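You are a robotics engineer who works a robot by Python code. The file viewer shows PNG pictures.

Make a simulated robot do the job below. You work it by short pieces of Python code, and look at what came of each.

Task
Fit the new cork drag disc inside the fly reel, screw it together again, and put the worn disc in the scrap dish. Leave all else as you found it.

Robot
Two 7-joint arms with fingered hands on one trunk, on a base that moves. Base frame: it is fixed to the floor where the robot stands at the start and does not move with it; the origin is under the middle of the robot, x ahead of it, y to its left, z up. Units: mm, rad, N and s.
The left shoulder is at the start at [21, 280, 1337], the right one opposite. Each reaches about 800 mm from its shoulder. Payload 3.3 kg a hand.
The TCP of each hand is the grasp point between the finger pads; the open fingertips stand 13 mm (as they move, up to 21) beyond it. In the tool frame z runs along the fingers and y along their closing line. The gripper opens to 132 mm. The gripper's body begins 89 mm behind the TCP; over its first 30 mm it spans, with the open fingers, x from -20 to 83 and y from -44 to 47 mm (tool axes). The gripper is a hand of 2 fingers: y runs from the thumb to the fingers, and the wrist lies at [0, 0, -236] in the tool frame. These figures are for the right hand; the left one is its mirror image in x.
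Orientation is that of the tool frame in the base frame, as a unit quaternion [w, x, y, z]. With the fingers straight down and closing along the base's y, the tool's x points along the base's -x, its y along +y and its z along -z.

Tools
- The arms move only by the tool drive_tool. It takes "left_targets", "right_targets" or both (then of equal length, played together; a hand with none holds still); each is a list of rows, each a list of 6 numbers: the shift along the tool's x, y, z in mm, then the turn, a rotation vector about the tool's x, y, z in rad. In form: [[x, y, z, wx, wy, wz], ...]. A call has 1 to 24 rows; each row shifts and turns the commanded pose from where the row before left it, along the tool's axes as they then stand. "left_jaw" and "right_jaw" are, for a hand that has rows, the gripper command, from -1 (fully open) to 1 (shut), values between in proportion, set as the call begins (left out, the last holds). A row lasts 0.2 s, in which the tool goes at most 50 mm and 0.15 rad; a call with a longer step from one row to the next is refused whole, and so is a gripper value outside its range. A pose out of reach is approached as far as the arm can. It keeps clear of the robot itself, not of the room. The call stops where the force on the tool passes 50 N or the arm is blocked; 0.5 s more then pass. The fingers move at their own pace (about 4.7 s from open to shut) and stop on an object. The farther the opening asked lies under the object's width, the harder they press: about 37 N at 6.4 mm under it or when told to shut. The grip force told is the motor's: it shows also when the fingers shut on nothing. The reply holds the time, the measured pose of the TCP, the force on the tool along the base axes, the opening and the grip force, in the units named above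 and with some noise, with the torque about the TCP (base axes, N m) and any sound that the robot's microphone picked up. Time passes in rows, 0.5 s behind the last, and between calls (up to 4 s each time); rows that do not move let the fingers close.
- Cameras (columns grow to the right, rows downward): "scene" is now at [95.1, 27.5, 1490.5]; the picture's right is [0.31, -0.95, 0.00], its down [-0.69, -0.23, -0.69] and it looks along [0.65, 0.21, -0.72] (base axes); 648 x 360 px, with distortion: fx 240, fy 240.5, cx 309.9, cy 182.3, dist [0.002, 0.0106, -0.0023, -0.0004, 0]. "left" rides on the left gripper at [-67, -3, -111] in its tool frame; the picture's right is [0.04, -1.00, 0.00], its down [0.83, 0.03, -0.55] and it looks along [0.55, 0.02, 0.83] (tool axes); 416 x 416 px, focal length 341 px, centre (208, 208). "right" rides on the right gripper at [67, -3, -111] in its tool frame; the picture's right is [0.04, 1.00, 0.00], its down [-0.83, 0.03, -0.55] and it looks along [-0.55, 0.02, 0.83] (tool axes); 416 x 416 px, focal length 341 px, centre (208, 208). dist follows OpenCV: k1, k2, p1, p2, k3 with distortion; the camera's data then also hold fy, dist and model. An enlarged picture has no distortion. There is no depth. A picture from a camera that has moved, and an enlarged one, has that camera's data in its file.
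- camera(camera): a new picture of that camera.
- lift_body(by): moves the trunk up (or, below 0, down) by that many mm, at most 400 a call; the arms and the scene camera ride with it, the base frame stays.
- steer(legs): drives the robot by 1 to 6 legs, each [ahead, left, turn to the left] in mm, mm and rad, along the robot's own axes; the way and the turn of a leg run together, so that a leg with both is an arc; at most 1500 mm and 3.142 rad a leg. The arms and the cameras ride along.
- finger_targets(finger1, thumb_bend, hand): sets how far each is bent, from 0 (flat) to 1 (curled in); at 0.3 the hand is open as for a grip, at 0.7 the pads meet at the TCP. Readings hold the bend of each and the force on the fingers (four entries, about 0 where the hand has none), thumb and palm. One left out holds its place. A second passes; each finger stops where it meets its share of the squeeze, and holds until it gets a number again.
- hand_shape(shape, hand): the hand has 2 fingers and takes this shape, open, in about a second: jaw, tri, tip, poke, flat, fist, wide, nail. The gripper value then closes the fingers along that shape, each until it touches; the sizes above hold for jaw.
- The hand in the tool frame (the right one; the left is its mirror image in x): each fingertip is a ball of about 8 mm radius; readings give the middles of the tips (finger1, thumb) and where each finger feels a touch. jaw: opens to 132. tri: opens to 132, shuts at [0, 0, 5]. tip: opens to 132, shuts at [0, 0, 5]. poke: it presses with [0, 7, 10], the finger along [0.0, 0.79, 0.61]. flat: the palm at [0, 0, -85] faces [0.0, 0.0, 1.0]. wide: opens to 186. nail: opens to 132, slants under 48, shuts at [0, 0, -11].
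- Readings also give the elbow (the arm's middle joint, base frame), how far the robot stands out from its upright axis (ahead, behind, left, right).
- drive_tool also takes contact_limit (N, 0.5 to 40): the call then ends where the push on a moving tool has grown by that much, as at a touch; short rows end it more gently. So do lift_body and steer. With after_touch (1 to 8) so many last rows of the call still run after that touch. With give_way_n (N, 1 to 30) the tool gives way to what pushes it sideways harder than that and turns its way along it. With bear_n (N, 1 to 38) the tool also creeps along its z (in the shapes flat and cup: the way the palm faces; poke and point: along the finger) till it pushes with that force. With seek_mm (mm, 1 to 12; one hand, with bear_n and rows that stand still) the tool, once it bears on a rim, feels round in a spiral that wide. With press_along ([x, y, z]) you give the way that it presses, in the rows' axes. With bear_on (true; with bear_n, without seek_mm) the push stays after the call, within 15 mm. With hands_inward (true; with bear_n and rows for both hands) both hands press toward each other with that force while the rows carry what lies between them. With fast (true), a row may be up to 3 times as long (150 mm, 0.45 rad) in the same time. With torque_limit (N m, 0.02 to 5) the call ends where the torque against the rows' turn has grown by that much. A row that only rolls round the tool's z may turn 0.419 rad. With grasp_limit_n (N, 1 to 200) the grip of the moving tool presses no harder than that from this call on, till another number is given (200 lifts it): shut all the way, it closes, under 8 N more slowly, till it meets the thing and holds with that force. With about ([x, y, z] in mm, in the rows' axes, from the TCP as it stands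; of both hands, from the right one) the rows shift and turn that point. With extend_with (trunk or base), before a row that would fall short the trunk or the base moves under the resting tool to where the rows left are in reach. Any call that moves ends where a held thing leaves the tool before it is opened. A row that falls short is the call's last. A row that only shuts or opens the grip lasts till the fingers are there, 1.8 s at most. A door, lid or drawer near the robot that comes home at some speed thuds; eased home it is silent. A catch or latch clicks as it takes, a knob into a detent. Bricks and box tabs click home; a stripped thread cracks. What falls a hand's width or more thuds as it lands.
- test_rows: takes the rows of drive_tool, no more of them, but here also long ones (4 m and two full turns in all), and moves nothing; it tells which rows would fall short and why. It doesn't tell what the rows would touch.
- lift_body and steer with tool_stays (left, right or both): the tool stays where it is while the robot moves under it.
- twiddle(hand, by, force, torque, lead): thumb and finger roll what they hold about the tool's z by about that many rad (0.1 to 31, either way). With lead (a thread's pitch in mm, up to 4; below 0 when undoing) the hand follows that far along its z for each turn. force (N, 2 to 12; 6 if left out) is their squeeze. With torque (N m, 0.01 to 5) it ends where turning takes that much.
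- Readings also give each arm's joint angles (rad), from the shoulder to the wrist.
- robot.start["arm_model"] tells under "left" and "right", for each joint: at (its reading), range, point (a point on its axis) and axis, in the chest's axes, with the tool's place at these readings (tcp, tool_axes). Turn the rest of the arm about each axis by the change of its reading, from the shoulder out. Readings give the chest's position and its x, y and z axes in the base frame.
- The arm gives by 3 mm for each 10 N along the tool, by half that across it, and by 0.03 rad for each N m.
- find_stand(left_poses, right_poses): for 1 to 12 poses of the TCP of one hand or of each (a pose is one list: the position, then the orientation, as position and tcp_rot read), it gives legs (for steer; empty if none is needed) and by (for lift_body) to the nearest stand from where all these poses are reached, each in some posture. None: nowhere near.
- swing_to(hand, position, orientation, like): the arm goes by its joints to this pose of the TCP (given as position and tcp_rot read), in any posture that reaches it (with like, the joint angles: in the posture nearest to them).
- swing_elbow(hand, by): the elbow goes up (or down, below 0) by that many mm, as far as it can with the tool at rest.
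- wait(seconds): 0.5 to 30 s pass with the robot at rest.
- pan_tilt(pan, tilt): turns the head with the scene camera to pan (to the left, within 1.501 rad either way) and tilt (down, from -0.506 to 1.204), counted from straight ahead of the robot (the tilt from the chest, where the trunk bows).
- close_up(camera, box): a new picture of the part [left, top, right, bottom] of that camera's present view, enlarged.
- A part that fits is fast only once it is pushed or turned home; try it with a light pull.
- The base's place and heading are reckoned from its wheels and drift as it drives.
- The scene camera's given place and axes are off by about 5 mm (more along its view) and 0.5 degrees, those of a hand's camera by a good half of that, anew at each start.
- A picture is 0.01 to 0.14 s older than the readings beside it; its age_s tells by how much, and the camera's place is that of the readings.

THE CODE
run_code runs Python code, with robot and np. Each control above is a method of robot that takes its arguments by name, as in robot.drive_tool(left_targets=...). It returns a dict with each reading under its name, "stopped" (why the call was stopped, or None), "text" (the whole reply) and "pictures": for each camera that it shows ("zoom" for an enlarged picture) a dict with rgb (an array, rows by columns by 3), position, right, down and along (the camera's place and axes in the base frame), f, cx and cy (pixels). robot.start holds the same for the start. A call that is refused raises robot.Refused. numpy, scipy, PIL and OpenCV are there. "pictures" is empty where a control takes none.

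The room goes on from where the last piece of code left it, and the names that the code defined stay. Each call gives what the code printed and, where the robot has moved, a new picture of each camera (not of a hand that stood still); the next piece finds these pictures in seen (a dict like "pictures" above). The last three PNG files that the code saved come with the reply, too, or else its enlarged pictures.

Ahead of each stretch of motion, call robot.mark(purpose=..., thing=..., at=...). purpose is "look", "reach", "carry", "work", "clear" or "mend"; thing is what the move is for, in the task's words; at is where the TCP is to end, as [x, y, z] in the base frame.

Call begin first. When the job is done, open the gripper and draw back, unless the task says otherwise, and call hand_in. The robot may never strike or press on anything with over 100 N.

Request:
begin()

```text
The code runs in /workdir/runs/start0.
t: 0.0
left_position: [375.2, 386.4, 916.5]
left_tcp_rot: [0.0, 0.0, 1.0, 0.0]
left_ft_force: [-0.1, 0.9, 0.1]
left_moment: [0.02, 0.03, -0.01]
left_grip_width: 131.9
left_grasp_force: 0.0
left_shape: jaw
left_bend: [0.3, 0.3]
left_finger forces: [0.0, 0.0, 0.0, 0.0, 0.0, 0.1]
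left_fingertips: [[0.4, 73.8, 5.0], [0.0, -74.8, 5.2]]
left_joint angles: [0.281, 0.091, 0.265, 1.726, 0.028, -2.014, 1.265]
left_elbow: [126.9, 314.6, 1065.5]
right_position: [344.4, -43.7, 985.0]
right_tcp_rot: [-0.001, 0.0, 1.0, 0.0]
right_ft_force: [0.5, -0.2, 0.8]
right_moment: [0.0, 0.0, 0.03]
right_grip_width: 132.0
right_grasp_force: 0.0
right_shape: jaw
right_bend: [0.3, 0.3]
right_finger forces: [0.0, 0.0, 0.0, 0.1, 0.0, 0.0]
right_fingertips: [[0.1, 73.6, 6.1], [-0.5, -73.7, 5.1]]
right_joint angles: [1.515, -0.038, -1.676, 1.499, -1.463, -0.054, 1.539]
right_elbow: [312.4, -240.5, 1317.2]
trunk travel left (down, up): [-618.0, 143.0]
robot x, y, heading: [1.3, -0.2, -0.003]
stands out: [466.0, 280.0, 470.0, 333.0]
chest position: [5.0, 1.9, 1337.0]
chest axes: [[1.0, 0.0, -0.0071], [0.0, 1.0, -0.0012], [0.0071, 0.0012, 1.0]]
head pan, tilt: [0.316, 0.806]
at 0 s; pictures: scene, right, left
```

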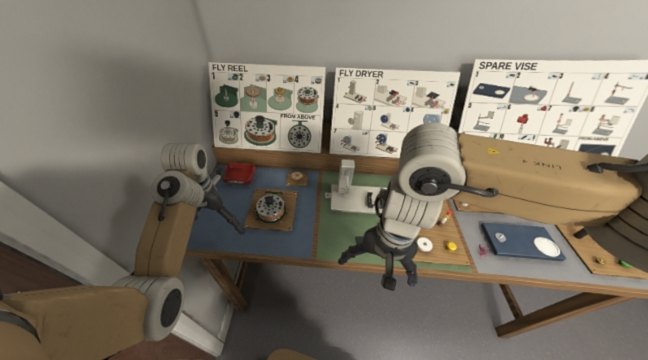

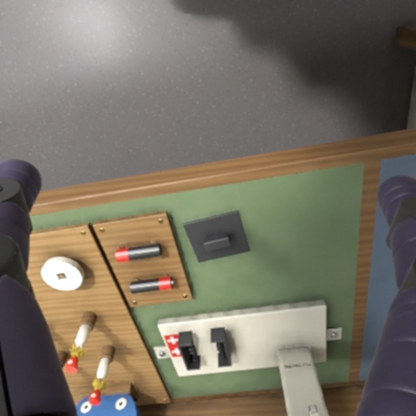

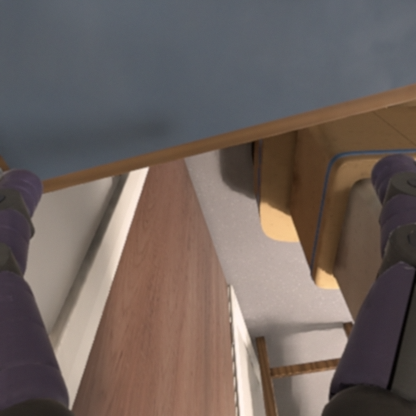

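```python
from PIL import Image
import json
def sv(p,name,scale=1):
    im=Image.fromarray(np.asarray(p['rgb']).astype(np.uint8))
    if scale!=1: im=im.resize((int(im.width*scale),int(im.height*scale)),Image.LANCZOS)
    im.save(name)
r=robot.close_up(camera='scene',box=[205,55,330,160]); z1=r['pictures']['zoom']; sv(z1,'a.png')
r=robot.close_up(camera='scene',box=[210,155,320,240]); z2=r['pictures']['zoom']; sv(z2,'b.png')
print({k:(v if k!='rgb' else v.shape) for k,v in z2.items()})
print(r['text'])
print(robot.start.keys())
print(robot.start['arm_model'])
```

```text
{'position': array([  95.1,   27.5, 1490.5]), 'right': array([ 0.3108, -0.9505,  0.    ]), 'down': array([-0.6889, -0.2253, -0.6889]), 'along': array([ 0.6548,  0.2141, -0.7248]), 'f': 1016.0, 'cx': 513.8, 'cy': 115.0, 'age_s': 0.123, 'rgb': (359, 648, 3)}
4.23 times; it has an f, cx and cy of its own
dict_keys(['stopped', 'text', 't', 'left_position', 'left_tcp_rot', 'left_ft_force', 'left_moment', 'left_grip_width', 'left_grasp_force', 'left_shape', 'left_bend', 'left_finger forces', 'left_fingertips', 'left_joint angles', 'left_elbow', 'right_position', 'right_tcp_rot', 'right_ft_force', 'right_moment', 'right_grip_width', 'right_grasp_force', 'right_shape', 'right_bend', 'right_finger forces', 'right_fingertips', 'right_joint angles', 'right_elbow', 'trunk travel left (down, up)', 'robot x, y, heading', 'stands out', 'chest position', 'chest axes', 'head pan, tilt', 'pictures', 'arm_model'])
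{'left': {'at': [0.281, 0.09023, 0.26616, 1.72665, 0.0274, -2.01463, 1.26571], 'range': [[-1.15192, 2.96706], [-0.40143, 2.56563], [-2.56563, 2.56563], [0.03491, 2.51327], [-1.46608, 1.46608], [-2.00713, 2.00713], [-3.00197, 3.00197]], 'point': [[15.3, 212.6, 1.2], [15.3, 278.6, 1.3], [39.7, 286.6, -82.2], [122.7, 312.6, -268.7], [305.8, 364.7, -207.3], [366.5, 383.8, -176.3], [367.1, 383.9, -231.3]], 'axis': [[0.0, -1.0, -0.0012], [0.9598, -0.0003, 0.2807], [-0.2795, -0.0912, 0.9558], [0.2768, -0.9609, -0.0108], [-0.4188, -0.1307, 0.8986], [0.3003, -0.9538, 0.0012], [-0.0102, -0.0019, 0.9999]], 'slides': [False, False, False, False, False, False, False], 'tcp': [368.9, 384.3, -412.6], 'tool_axes': [[-0.9999, 0.0, -0.0102], [0.0, 1.0, 0.0019], [0.0102, 0.0019, -0.9999]]}, 'right': {'at': [1.5146, -0.03892, -1.67604, 1.49941, -1.46328, -0.05445, 1.53955], 'range': [[-1.15192, 2.96706], [-0.40143, 2.56563], [-2.56563, 2.56563], [0.03491, 2.51327], [-1.46608, 1.46608], [-2.00713, 2.00713], [-3.00197, 3.00197]], 'point': [[15.3, -215.8, 0.7], [15.3, -281.8, 0.6], [102.5, -278.4, -4.0], [304.6, -242.3, -17.6], [338.3, -46.4, -39.7], [335.1, -46.1, -110.4], [335.6, -46.0, -165.4]], 'axis': [[0.0, -1.0, -0.0012], [-0.0526, 0.0012, -0.9986], [0.9979, 0.039, -0.0525], [0.0482, 0.1038, 0.9934], [0.9985, -0.032, -0.0451], [0.0321, 0.9995, 0.002], [0.0093, 0.0017, -1.0]], 'slides': [False, False, False, False, False, False, False], 'tcp': [337.3, -45.7, -346.7], 'tool_axes': [[-1.0, 0.0008, -0.0093], [0.0008, 1.0, 0.0017], [0.0093, 0.0017, -1.0]]}}
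at 0 s; pictures: a.png, b.png
```

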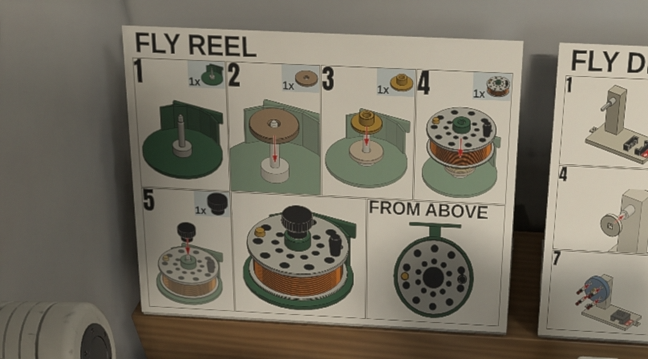

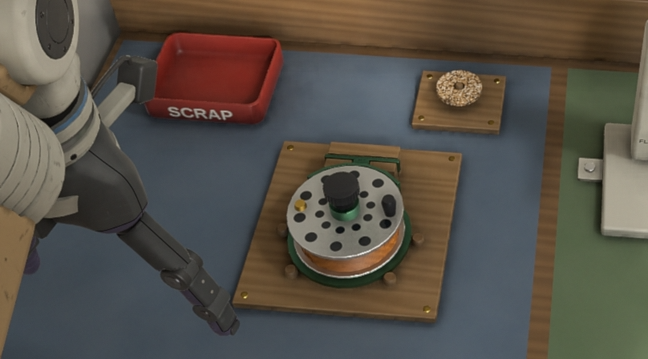

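```python
def cu(cam,box,name,scale=1):
    r=robot.close_up(camera=cam,box=box); z=r['pictures']['zoom']; sv(z,name,scale); return z
za=cu('scene',[208,70,272,112],'a.png',1.6)
zb=cu('scene',[262,70,326,112],'b.png',1.6)
zc=cu('scene',[210,105,284,152],'c.png',1.6)
```

```text
at 0 s; pictures: a.png, b.png, c.png
```

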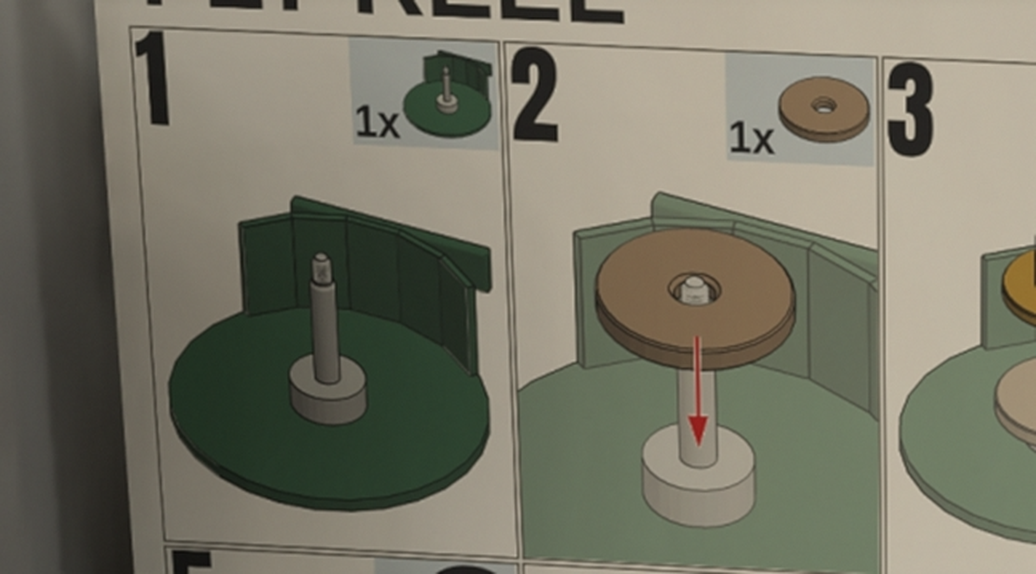

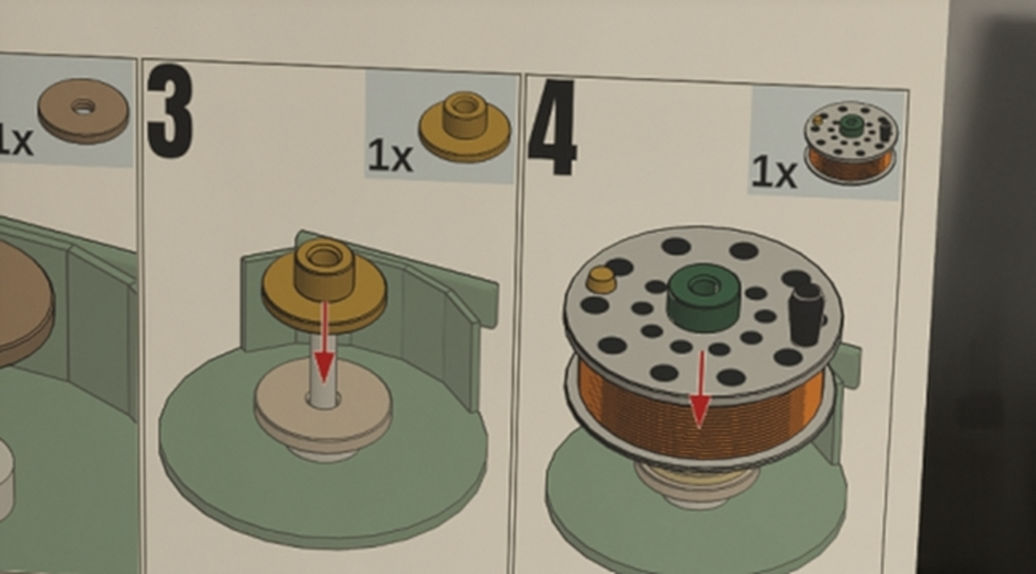

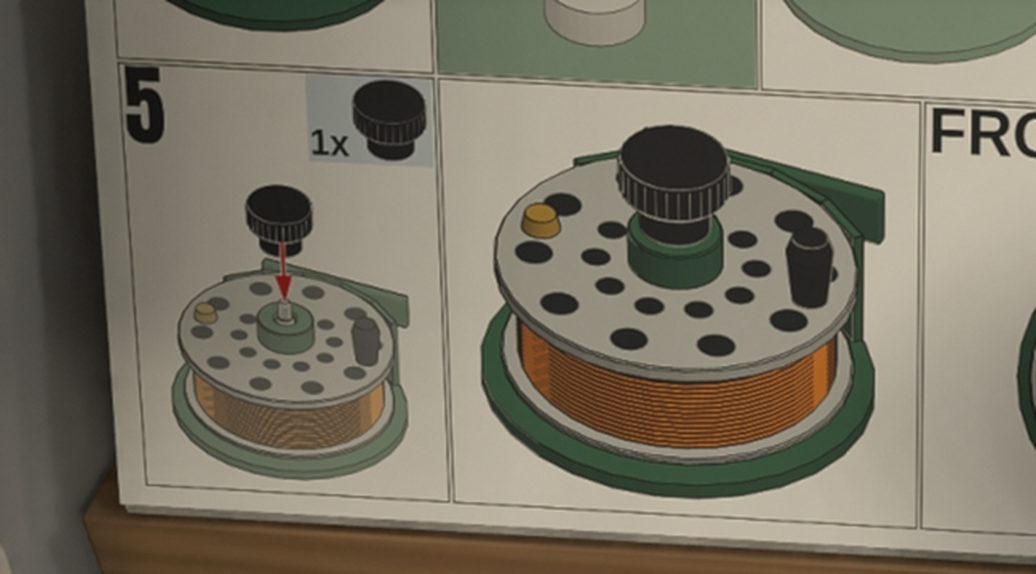

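```python
zr=cu('scene',[240,185,304,235],'a.png',1.6)
zd=cu('scene',[280,164,316,190],'b.png',1.6)
zs=cu('scene',[180,150,340,270],'c.png',1.6)
for z in (zr,zd,zs): print({k:(v if k!='rgb' else v.shape) for k,v in z.items()})
```

```text
{'position': array([  95.1,   27.5, 1490.5]), 'right': array([ 0.3108, -0.9505,  0.    ]), 'down': array([-0.6889, -0.2253, -0.6889]), 'along': array([ 0.6548,  0.2141, -0.7248]), 'f': 1725.2, 'cx': 596.6, 'cy': -19.3, 'age_s': 0.123, 'rgb': (359, 648, 3)}
{'position': array([  95.1,   27.5, 1490.5]), 'right': array([ 0.3108, -0.9505,  0.    ]), 'down': array([-0.6889, -0.2253, -0.6889]), 'along': array([ 0.6548,  0.2141, -0.7248]), 'f': 3321.1, 'cx': 488.9, 'cy': 252.5, 'age_s': 0.123, 'rgb': (359, 648, 3)}
{'position': array([  95.1,   27.5, 1490.5]), 'right': array([ 0.3108, -0.9505,  0.    ]), 'down': array([-0.6889, -0.2253, -0.6889]), 'along': array([ 0.6548,  0.2141, -0.7248]), 'f': 719.1, 'cx': 472.9, 'cy': 96.4, 'age_s': 0.123, 'rgb': (359, 648, 3)}
at 0 s; pictures: a.png, b.png, c.png
```

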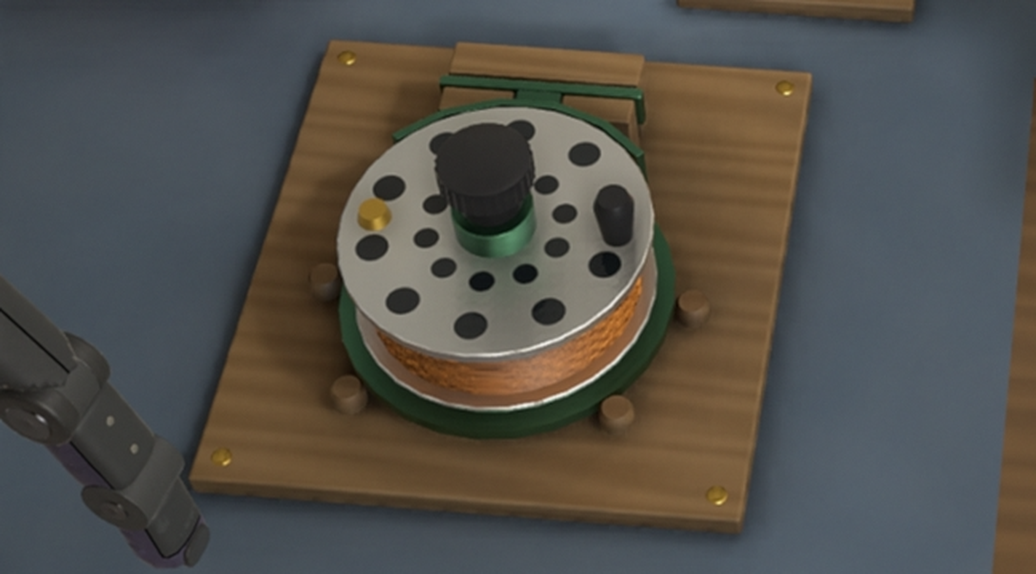

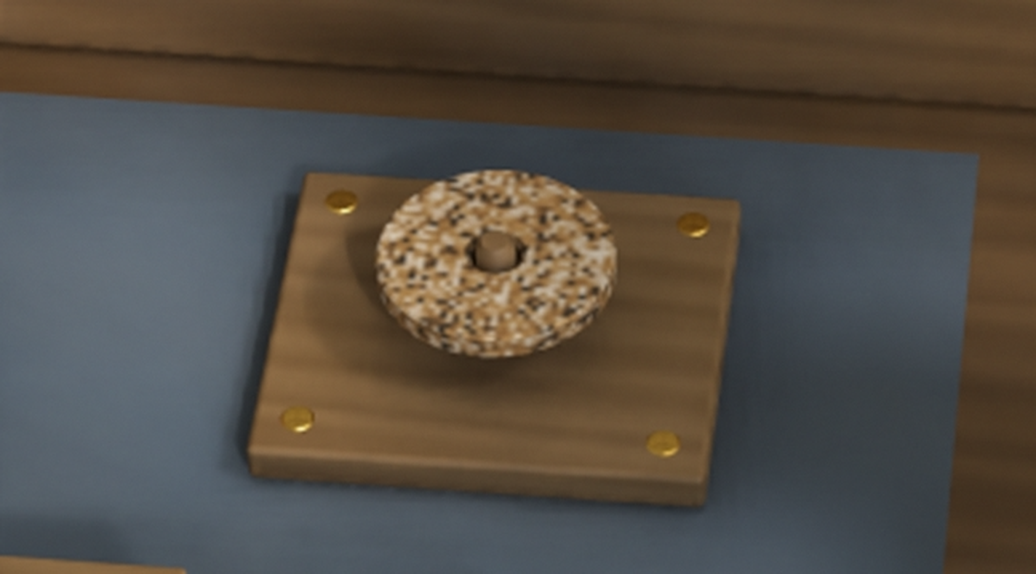

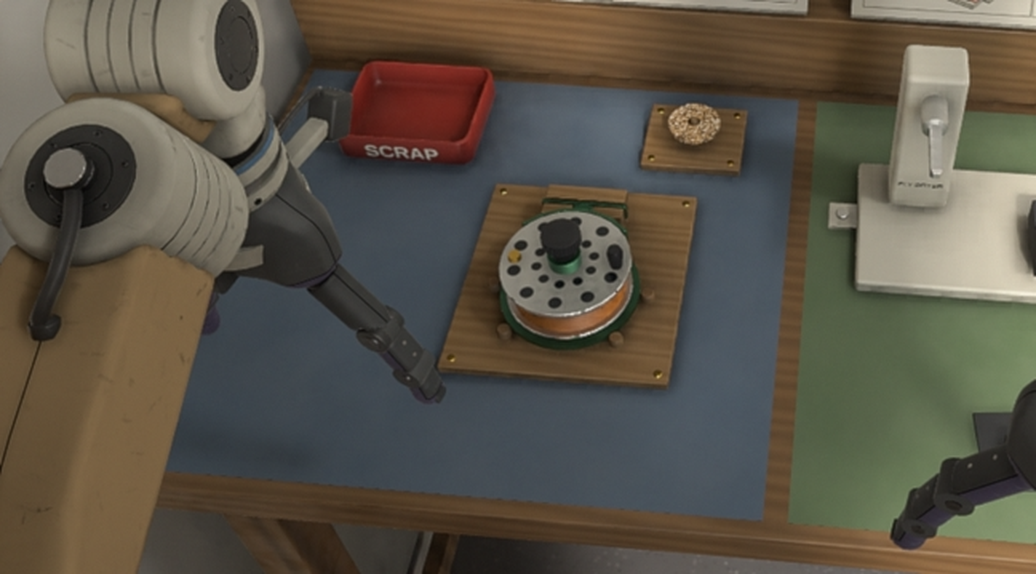

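```python
from scipy.spatial.transform import Rotation as Rot
import cv2
np.set_printoptions(precision=2,suppress=True)
def ray(p,u,v):
    d=np.array(p['along'])+np.array(p['right'])*(u-p['cx'])/p['f']+np.array(p['down'])*(v-p['cy'])/p.get('fy',p['f'])
    return np.array(p['position'],float),d/np.linalg.norm(d)
def onz(p,u,v,z):
    o,d=ray(p,u,v); return o+d*(z-o[2])/d[2]
def tri(*rs):
    A=np.zeros((3,3));b=np.zeros(3)
    for o,d in rs:
        M=np.eye(3)-np.outer(d,d);A+=M;b+=M@o
    x=np.linalg.solve(A,b)
    return x,[float(np.linalg.norm(np.cross(x-o,d))) for o,d in rs]
def proj(p,X):
    v=np.array(X,float)-np.array(p['position'])
    z=v@np.array(p['along'])
    return np.stack([p['cx']+p['f']*(v@np.array(p['right']))/z,p['cy']+p.get('fy',p['f'])*(v@np.array(p['down']))/z],-1)
P0=robot.start['pictures']
for k in P0: print(k,{a:b for a,b in P0[k].items() if a!='rgb'})
zR=cu('right',[280,130,416,400],'a.png',2)
print({a:(b if a!='rgb' else b.shape) for a,b in zR.items()})
pr=P0['right']
for (a,b) in [((334,334),(843,213)),((364,163),(788,525)),((381,158),(762,519))]:
    print(tri(ray(pr,*a),ray(zs,b[0]/1.6,b[1]/1.6)))
sv(P0['scene'],'b.png',2)
```

```text
scene {'position': array([  95.1,   27.5, 1490.5]), 'right': array([ 0.31, -0.95,  0.  ]), 'down': array([-0.69, -0.23, -0.69]), 'along': array([ 0.65,  0.21, -0.72]), 'f': 240.0, 'cx': 309.9, 'cy': 182.3, 'fy': 240.5, 'dist': array([ 0.  ,  0.01, -0.  , -0.  ,  0.  ]), 'model': 'radial', 'age_s': 0.123}
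right {'position': array([ 278.5,  -45.9, 1096.4]), 'right': array([-0.04,  1.  ,  0.  ]), 'down': array([0.83, 0.03, 0.55]), 'along': array([ 0.55,  0.02, -0.83]), 'f': 340.6, 'cx': 208.0, 'cy': 208.0, 'age_s': 0.115}
left {'position': array([ 441.3,  384.4, 1029.6]), 'right': array([-0.04, -1.  , -0.  ]), 'down': array([-0.83,  0.03,  0.55]), 'along': array([-0.55,  0.02, -0.83]), 'f': 340.6, 'cx': 208.0, 'cy': 208.0, 'age_s': 0.102}
{'position': array([ 278.5,  -45.9, 1096.4]), 'right': array([-0.04,  1.  ,  0.  ]), 'down': array([0.83, 0.03, 0.55]), 'along': array([ 0.55,  0.02, -0.83]), 'f': 524.7, 'cx': 95.5, 'cy': 120.2, 'age_s': 0.115, 'rgb': (416, 416, 3)}
(array([683.63, 147.9 , 794.46]), [0.3318202146120797, 0.3318202146120131])
(array([419.3 , 112.46, 794.54]), [0.15790554534377313, 0.1579055453436961])
(array([417.06, 129.73, 791.47]), [2.302737219141261, 2.302737219141355])
at 0 s; pictures: a.png, b.png
```

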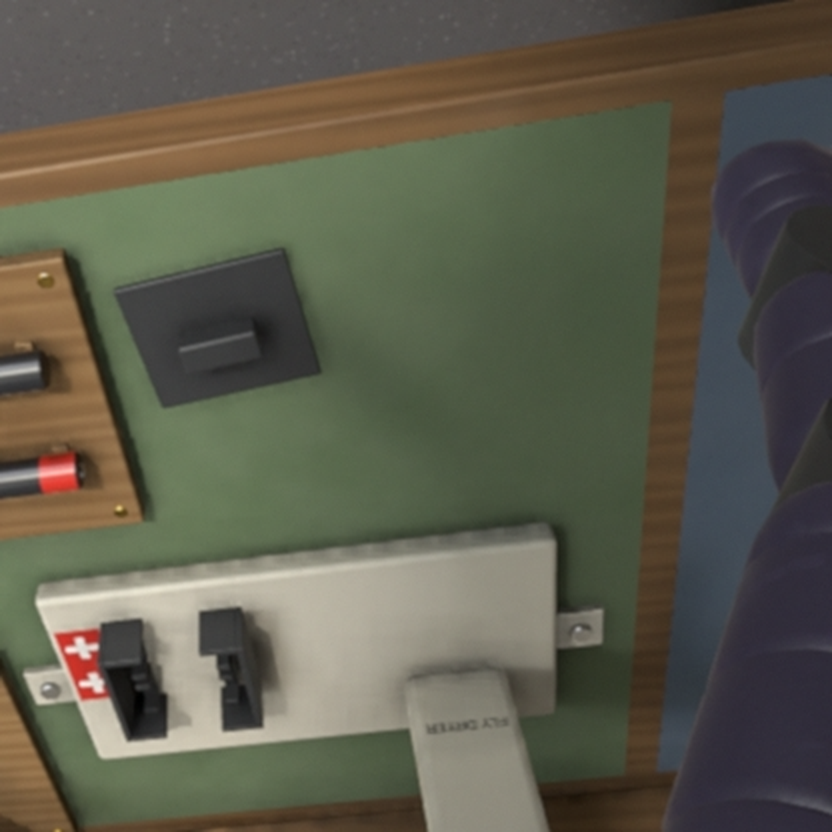

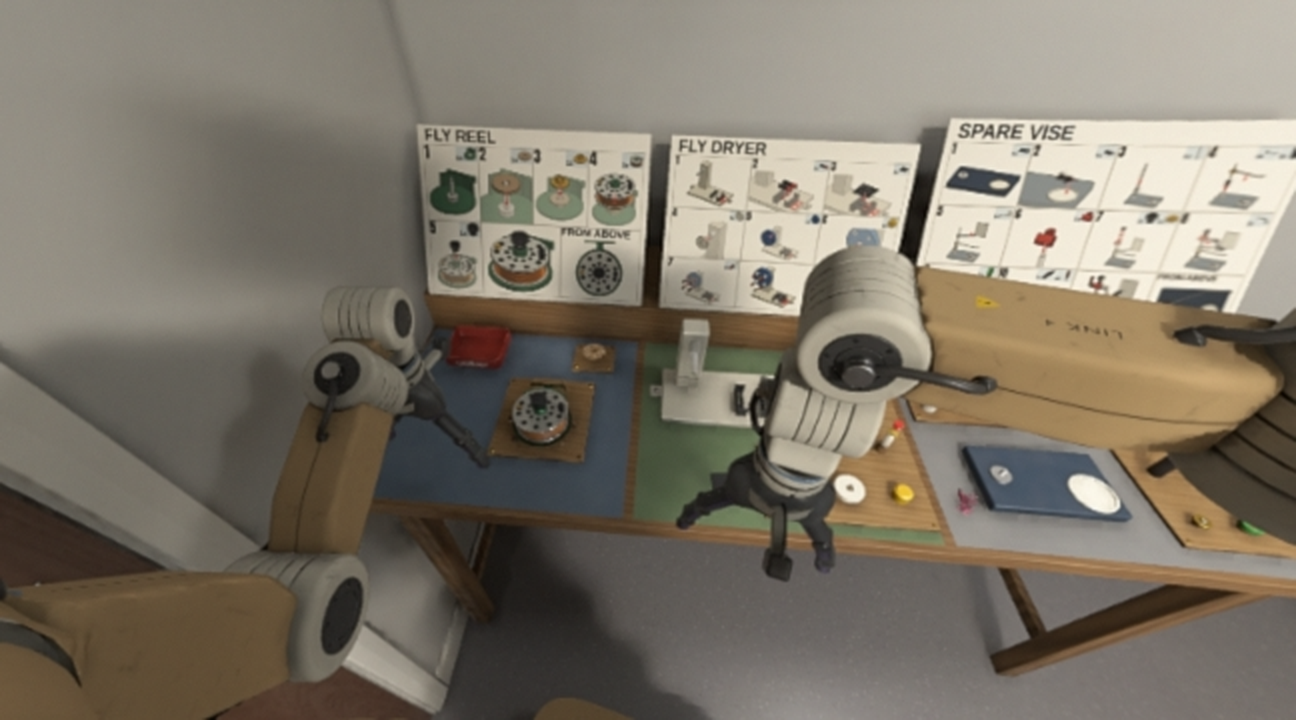

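```python
ZT=793
def s(p,u,v,z): return onz(p,u/1.6,v/1.6,z)
print('blue mat corners',s(zs,762,519,ZT),s(zs,797,100,ZT),s(zs,315,70,ZT),s(zs,170,472,ZT))
print('board bottom', s(zr,192,490,ZT),s(zr,742,534,ZT))
for zz in (799,801,803): print(zz,'board top',s(zr,191,480,zz),s(zr,743,522,zz),s(zr,812,73,zz),s(zr,330,41,zz))
print('pegs',[s(zr,*a,808) for a in [(323,275),(347,389),(617,408),(694,303)]])
for zz in (805,): print('frame l,r,front',s(zr,339,310,zz),s(zr,677,285,zz),s(zr,500,430,zz))
for zz in (840,850,860,870): 
    a,b,c,d=s(zr,338,240,zz),s(zr,654,220,zz),s(zr,490,355,zz),s(zr,505,107,zz)
    print(zz,'spool',(a+b)/2,np.linalg.norm(a-b),(c+d)/2,np.linalg.norm(c-d))
for zz in (870,880,890,900): 
    a,b=s(zr,436,160,zz),s(zr,534,158,zz)
    print(zz,'knob',(a+b)/2,np.linalg.norm(a-b))
print('disc board',[s(zd,*a,801) for a in [(250,452),(707,480),(740,202),(307,172)]])
for zz in (810,815,820,825): 
    a,b=s(zd,376,255,zz),s(zd,617,258,zz)
    print(zz,'disc',(a+b)/2,np.linalg.norm(a-b))
print('dish',[s(zs,*a,815) for a in [(365,62),(493,67),(472,145),(340,138)]])
```

```text
blue mat corners [418.89 129.73 793.  ] [798.5  220.31 793.  ] [701.14 643.37 793.  ] [328.4  512.68 793.  ]
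board bottom [453.27 381.77 793.  ] [489.77 221.81 793.  ]
799 board top [453.16 380.7  799.  ] [490.22 221.32 799.  ] [659.58 262.12 799.  ] [622.55 421.59 799.  ]
801 board top [452.13 379.67 801.  ] [489.08 220.75 801.  ] [657.94 261.44 801.  ] [621.03 420.45 801.  ]
803 board top [451.09 378.65 803.  ] [487.94 220.19 803.  ] [656.31 260.76 803.  ] [619.5  419.32 803.  ]
pegs [array([527.32, 373.89, 808.  ]), array([491.31, 347.56, 808.  ]), array([510.05, 268.42, 808.  ]), array([552.96, 261.08, 808.  ])]
frame l,r,front [518.67 364.58 805.  ] [559.74 269.66 805.  ] [493.91 299.32 805.  ]
840 spool [538.26 316.18 840.  ] 93.71871825404453 [539.7  316.42 840.  ] 93.95095232743599
850 spool [531.44 311.74 850.  ] 92.27800006412848 [532.87 311.97 850.  ] 92.50666405184127
860 spool [524.63 307.3  860.  ] 90.83728187421227 [526.03 307.53 860.  ] 91.06237577624657
870 spool [517.82 302.86 870.  ] 89.39656368429611 [519.2  303.09 870.  ] 89.61808750065187
870 knob [540.71 317.01 870.  ] 28.451178696488906
880 knob [533.53 312.35 880.  ] 27.992658491871897
890 knob [526.35 307.68 890.  ] 27.53413828725474
900 knob [519.16 303.01 900.  ] 27.07561808263777
disc board [array([677.47, 317.32, 801.  ]), array([696.28, 238.05, 801.  ]), array([764.77, 254.72, 801.  ]), array([747.24, 334.12, 801.  ])]
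810 disc [728.86 289.29 810.  ] 43.77221700040742
815 disc [724.2  287.36 815.  ] 43.45059894750214
820 disc [719.55 285.44 820.  ] 43.128980894596864
825 disc [714.89 283.52 825.  ] 42.8073628416916
dish [array([704.69, 588.12, 815.  ]), array([733.69, 478.44, 815.  ]), array([643.04, 451.11, 815.  ]), array([616.53, 557.9 , 815.  ])]
at 0 s; pictures: none, as the robot has not moved
```

```python
def Rdown(yaw):
    return Rot.from_euler('z',yaw)*Rot.from_quat([0,1,0,0])
def q_of(R):
    x,y,z,w=R.as_quat(); return [float(w),float(x),float(y),float(z)]
def R_of(q): return Rot.from_quat([q[1],q[2],q[3],q[0]])
YAW=np.radians(13.3)
q=q_of(Rdown(YAW))
pts=[(539,316,812),(539,316,930),(721,286,815),(721,286,900),(675,520,830),(675,520,900),(500,470,830),(430,300,805),(430,300,900)]
r=robot.find_stand(left_poses=[list(map(float,p))+q for p in pts]); print(r)
sv(P0['left'],'a.png',2)
zf=cu('scene',[130,230,400,360],'b.png',1.6)
print({a:(b if a!='rgb' else b.shape) for a,b in zf.items()})
```

```text
{'stopped': None, 'text': 'legs: [[225.0, 150.0, 0.0], [0.0, 0.0, -0.262]]\nby: 0.0', 'legs': [[225.0, 150.0, 0.0], [0.0, 0.0, -0.262]], 'by': 0.0, 'pictures': {}}
{'position': array([  95.1,   27.5, 1490.5]), 'right': array([ 0.31, -0.95,  0.  ]), 'down': array([-0.69, -0.23, -0.69]), 'along': array([ 0.65,  0.21, -0.72]), 'f': 577.8, 'cx': 430.9, 'cy': -78.4, 'age_s': 0.123, 'rgb': (359, 648, 3)}
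at 0 s; pictures: scene, a.png, b.png
```

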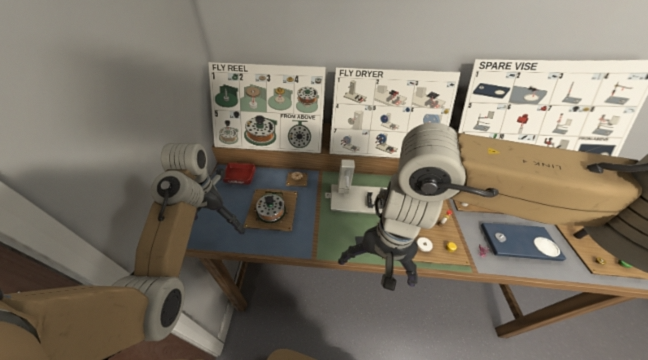

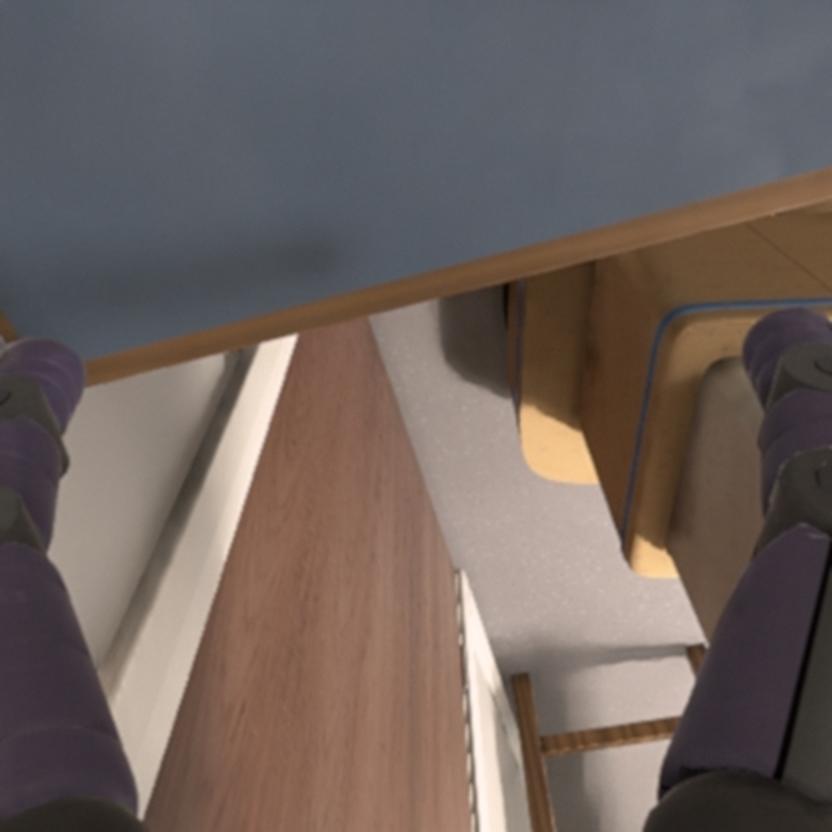

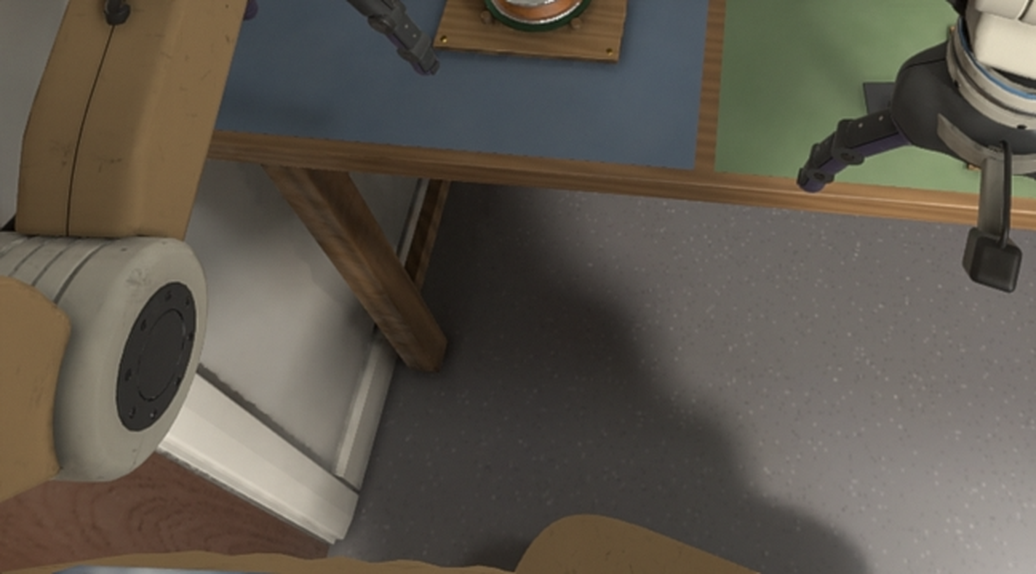

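```python
print('door frame foot',s(zf,345,540,0),'skirting',s(zf,362,490,0),s(zf,398,360,0),'leg',s(zf,438,372,0),s(zf,447,345,0),s(zf,405,365,0))
for zz in (150,200,250,300): print(zz,'base corner',s(zf,545,530,zz),s(zf,590,515,zz),s(zf,750,570,zz),s(zf,520,565,zz),' left cam',onz(P0['left'],259,200,zz),onz(P0['left'],285,241,zz))
for zz in (500,600,700,800): print(zz,'column',onz(P0['left'],335,155,zz),onz(P0['left'],410,150,zz),onz(P0['left'],313,283,zz))
print('table edge',onz(P0['left'],45,193,ZT),onz(P0['left'],415,98,ZT),s(zf,210,160,ZT),s(zf,960,222,ZT))
AM=robot.start['arm_model']
def fk(qj,side='left'):
    m=AM[side]; R=np.eye(3); t=np.zeros(3); pts=[]
    for i in range(7):
        p=np.array(m['point'][i]); a=np.array(m['axis'][i]); a=a/np.linalg.norm(a)
        pts.append(R@p+t)
        Ri=Rot.from_rotvec(a*(qj[i]-m['at'][i])).as_matrix()
        t=R@(p-Ri@p)+t; R=R@Ri
    return R@np.array(m['tcp'])+t, R@np.array(m['tool_axes']).T, np.array(pts)
from scipy.optimize import least_squares
def ik(p,R,q0,side='left',w=0.5):
    m=AM[side]; lo,hi=np.array(m['range']).T
    q0=np.clip(q0,lo+1e-3,hi-1e-3)
    def f(qj):
        pp,RR,_=fk(qj,side)
        return np.r_[pp-p,300*Rot.from_matrix(RR@R.T).as_rotvec(),w*(qj-q0)]
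    r=least_squares(f,q0,bounds=(lo,hi)); return r.x,np.linalg.norm(r.fun[:6])
q0=np.array(robot.start['left_joint angles'])
for (bx,by,h,dz) in [(200,50,0,-100),(220,50,0,-60),(190,50,-0.1,-100),(230,50,0.23,-120),(200,70,0,-120)]:
    print('stand',bx,by,h,dz)
    Rb=Rot.from_euler('z',h).as_matrix(); c=np.array([bx+5,by+2,1337+dz])
    for p in pts:
        qq,e=ik(Rb.T@(np.array(p)-c),Rb.T@Rdown(YAW).as_matrix(),q0)
        print('  ',p,qq,round(e,1),'elbow',Rb@fk(qq)[2][3]+c)
```

```text
door frame foot [147.77 523.32   0.  ] skirting [203.55 532.27   0.  ] [362.71 569.96   0.  ] leg [366.66 505.6    0.  ] [403.82 510.84   0.  ] [359.92 556.6    0.  ]
150 base corner [225.28 251.66 150.  ] [255.83 206.22 150.  ] [264.34   8.47 150.  ] [185.24 265.51 150.  ]  left cam [-120.7   250.92  150.  ] [-285.32  157.78  150.  ]
200 base corner [220.43 243.29 200.  ] [249.84 199.55 200.  ] [258.03   9.18 200.  ] [181.88 256.64 200.  ]  left cam [-88.75 258.5  200.  ] [-244.02  170.66  200.  ]
250 base corner [215.57 234.93 250.  ] [243.84 192.89 250.  ] [251.72   9.89 250.  ] [178.52 247.76 250.  ]  left cam [-56.81 266.09 250.  ] [-202.71  183.55  250.  ]
300 base corner [210.72 226.57 300.  ] [237.85 186.22 300.  ] [245.4  10.6 300. ] [175.16 238.88 300.  ]  left cam [-24.86 273.68 300.  ] [-161.41  196.43  300.  ]
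500 column [188.17 179.4  500.  ] [192.41  55.21 500.  ] [-117.14  176.61  500.  ]
600 column [235.97 218.11 600.  ] [239.41 117.37 600.  ] [-11.7  215.84 600.  ]
700 column [283.76 256.82 700.  ] [286.4  179.53 700.  ] [ 93.75 255.08 700.  ]
800 column [331.56 295.53 800.  ] [333.4  241.68 800.  ] [199.2  294.31 800.  ]
table edge [303.69 522.18 793.  ] [368.98 245.03 793.  ] [304.1  501.78 793.  ] [440.31 -77.97 793.  ]
stand 200 50 0 -100
   (539, 316, 812) [ 0.12 -0.01 -0.05  1.9   0.   -2.01  1.85] 6.1 elbow [282.99 327.81 952.55]
   (539, 316, 930) [ 0.07 -0.   -0.05  2.14  0.   -2.01  1.85] 96.3 elbow [270.93 328.49 950.16]
   (721, 286, 815) [ 0.82 -0.08 -0.09  0.81  0.19 -1.64  1.73] 0.0 elbow [ 452.54  304.78 1062.28]
   (721, 286, 900) [ 0.87 -0.06 -0.12  1.04  0.17 -1.92  1.77] 0.0 elbow [ 460.34  310.27 1072.31]
   (675, 520, 830) [ 0.73  0.27  0.27  0.97  0.07 -1.74  1.36] 0.0 elbow [ 426.46  415.52 1048.89]
   (675, 520, 900) [ 0.78  0.29  0.25  1.13  0.06 -1.96  1.36] 0.0 elbow [ 435.01  421.07 1061.37]
   (500, 470, 830) [ 0.08  0.04  0.46  1.96  0.   -2.01  1.34] 21.2 elbow [268.43 354.69 950.73]
   (430, 300, 805) [-0.25  0.04 -0.14  2.27  0.   -2.01  1.95] 3.2 elbow [175.75 337.5  949.24]
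   (430, 300, 900) [ 0.71  0.8  -1.77  2.51  1.47 -2.01  2.08] 60.9 elbow [ 361.22  520.01 1065.52]
stand 220 50 0 -60
   (539, 316, 812) [ 0.03  0.03 -0.11  1.88  0.12 -1.9   1.8 ] 0.0 elbow [276.83 338.1  988.13]
   (539, 316, 930) [-0.   -0.   -0.05  2.15  0.   -2.01  1.85] 68.5 elbow [269.57 329.39 987.21]
   (721, 286, 815) [ 0.72 -0.08 -0.09  0.84  0.21 -1.57  1.72] 0.0 elbow [ 454.    304.28 1080.24]
   (721, 286, 900) [ 0.74 -0.05 -0.14  1.13  0.18 -1.88  1.76] 0.0 elbow [ 458.02  311.7  1083.81]
   (675, 520, 830) [ 0.63  0.25  0.31  0.99  0.07 -1.67  1.34] 0.0 elbow [ 427.83  410.93 1068.61]
   (675, 520, 900) [ 0.66  0.27  0.29  1.19  0.07 -1.9   1.34] 0.0 elbow [ 433.27  415.76 1075.57]
   (500, 470, 830) [ 0.    0.04  0.44  1.94  0.1  -1.97  1.27] 0.0 elbow [267.99 356.04 988.17]
   (430, 300, 805) [-0.35  0.07 -0.17  2.2   0.03 -1.85  1.96] 0.0 elbow [167.66 345.71 995.31]
   (430, 300, 900) [ 0.67  0.8  -1.79  2.51  1.47 -2.01  2.09] 28.8 elbow [ 374.02  519.49 1099.34]
stand 190 50 -0.1 -100
   (539, 316, 812) [ 0.05  0.    0.06  1.97  0.   -2.01  1.84] 8.7 elbow [282.06 326.08 949.08]
   (539, 316, 930) [-0.01 -0.    0.06  2.24  0.   -2.01  1.84] 98.0 elbow [263.83 327.03 946.88]
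   (721, 286, 815) [ 0.73  0.   -0.04  0.98  0.21 -1.72  1.72] 0.0 elbow [ 452.81  306.04 1040.84]
   (721, 286, 900) [ 0.79  0.03 -0.07  1.19  0.18 -1.99  1.77] 0.0 elbow [ 465.43  311.86 1054.92]
   (675, 520, 830) [ 0.63  0.32  0.38  1.1   0.08 -1.8   1.33] 0.0 elbow [ 429.63  411.82 1033.84]
   (675, 520, 900) [ 0.69  0.35  0.39  1.24  0.   -2.01  1.39] 0.6 elbow [ 441.38  417.22 1047.98]
   (500, 470, 830) [ 0.02  0.02  0.6   2.02  0.   -2.01  1.31] 23.0 elbow [271.36 345.93 948.22]
   (430, 300, 805) [-0.31  0.01 -0.04  2.32  0.   -2.01  1.95] 0.8 elbow [176.74 337.07 952.39]
   (430, 300, 900) [-0.32 -0.4   0.32  2.51 -0.5  -2.01  1.9 ] 67.9 elbow [169.31 228.72 971.7 ]
stand 230 50 0.23 -120
   (539, 316, 812) [ 0.23 -0.06 -0.25  1.79  0.   -2.01  1.83] 14.3 elbow [283.72 323.82 942.43]
   (539, 316, 930) [ 0.24 -0.06 -0.25  1.97  0.   -2.01  1.83] 104.5 elbow [285.93 323.8  943.22]
   (721, 286, 815) [ 1.09 -0.28 -0.13  0.33  0.07 -1.44  1.82] 0.0 elbow [ 458.83  303.44 1114.33]
   (721, 286, 900) [ 1.04 -0.27 -0.19  0.74  0.14 -1.8   1.76] 0.0 elbow [ 453.99  303.74 1102.37]
   (675, 520, 830) [ 0.96  0.12  0.08  0.68  0.04 -1.64  1.39] 0.0 elbow [ 424.33  419.45 1075.56]
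   (675, 520, 900) [ 0.99  0.12  0.07  0.87  0.04 -1.87  1.4 ] 0.0 elbow [ 428.44  422.18 1084.56]
   (500, 470, 830) [ 0.2   0.04  0.19  1.86  0.   -2.01  1.37] 30.5 elbow [266.85 363.57 939.44]
   (430, 300, 805) [-0.15  0.05 -0.34  2.21  0.   -2.01  1.91] 20.6 elbow [168.56 328.98 926.29]
   (430, 300, 900) [ 0.88  0.65 -1.93  2.51  1.47 -2.01  2.04] 79.3 elbow [ 331.26  519.86 1053.05]
stand 200 70 0 -120
   (539, 316, 812) [ 0.11 -0.01 -0.11  1.93  0.   -2.01  1.91] 21.5 elbow [282.45 343.94 932.5 ]
   (539, 316, 930) [ 0.08 -0.01 -0.11  2.17  0.   -2.01  1.91] 110.9 elbow [271.22 345.31 930.25]
   (721, 286, 815) [ 0.83 -0.11 -0.13  0.86  0.2  -1.7   1.77] 0.0 elbow [ 453.56  316.35 1045.09]
   (721, 286, 900) [ 0.9  -0.09 -0.15  1.06  0.18 -1.97  1.8 ] 0.0 elbow [ 464.81  320.96 1060.43]
   (675, 520, 830) [ 0.71  0.24  0.24  1.09  0.08 -1.83  1.39] 0.0 elbow [ 425.    426.96 1023.74]
   (675, 520, 900) [ 0.8   0.26  0.25  1.18 -0.   -2.01  1.45] 6.9 elbow [ 440.27  432.53 1043.69]
   (500, 470, 830) [ 0.04  0.02  0.4   2.04  0.   -2.01  1.4 ] 37.7 elbow [258.58 367.09 928.72]
   (430, 300, 805) [-0.26  0.06 -0.23  2.31  0.   -2.01  2.04] 18.1 elbow [173.86 362.43 929.69]
   (430, 300, 900) [ 0.79  0.73 -1.86  2.51  1.47 -2.01  2.17] 77.0 elbow [ 381.62  525.42 1048.  ]
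at 0 s; pictures: none, as the robot has not moved
```

```python
pl=P0['left']
a=onz(pl,297,132,155); b=onz(pl,291,212,155); print(a,b)
def ony(p,u,v,y):
    o,d=ray(p,u,v); return o+d*(y-o[1])/d[1]
yy=(a[1]+b[1])/2
print(ony(pl,329,170,yy),ony(pl,312,272,yy))
zt=ony(pl,329,170,yy)[2]
print('front of lowest section',onz(pl,360,152,zt),onz(pl,410,150,zt))
print('second section',onz(pl,368,179,zt+15),onz(pl,350,192,zt+15),onz(pl,333,268,zt+15))
zl=cu('left',[240,80,416,340],'a.png',2)
```

```text
[ 95.03 159.06 155.  ] [-165.66  150.35  155.  ]
[117.1  154.7  419.27] [-157.81  154.7   425.36]
front of lowest section [154.06 100.74 419.27] [154.47   5.03 419.27]
second section [101.88  79.77 434.27] [ 72.94 109.75 434.27] [-137.8   109.87  434.27]
at 0 s; pictures: a.png
```

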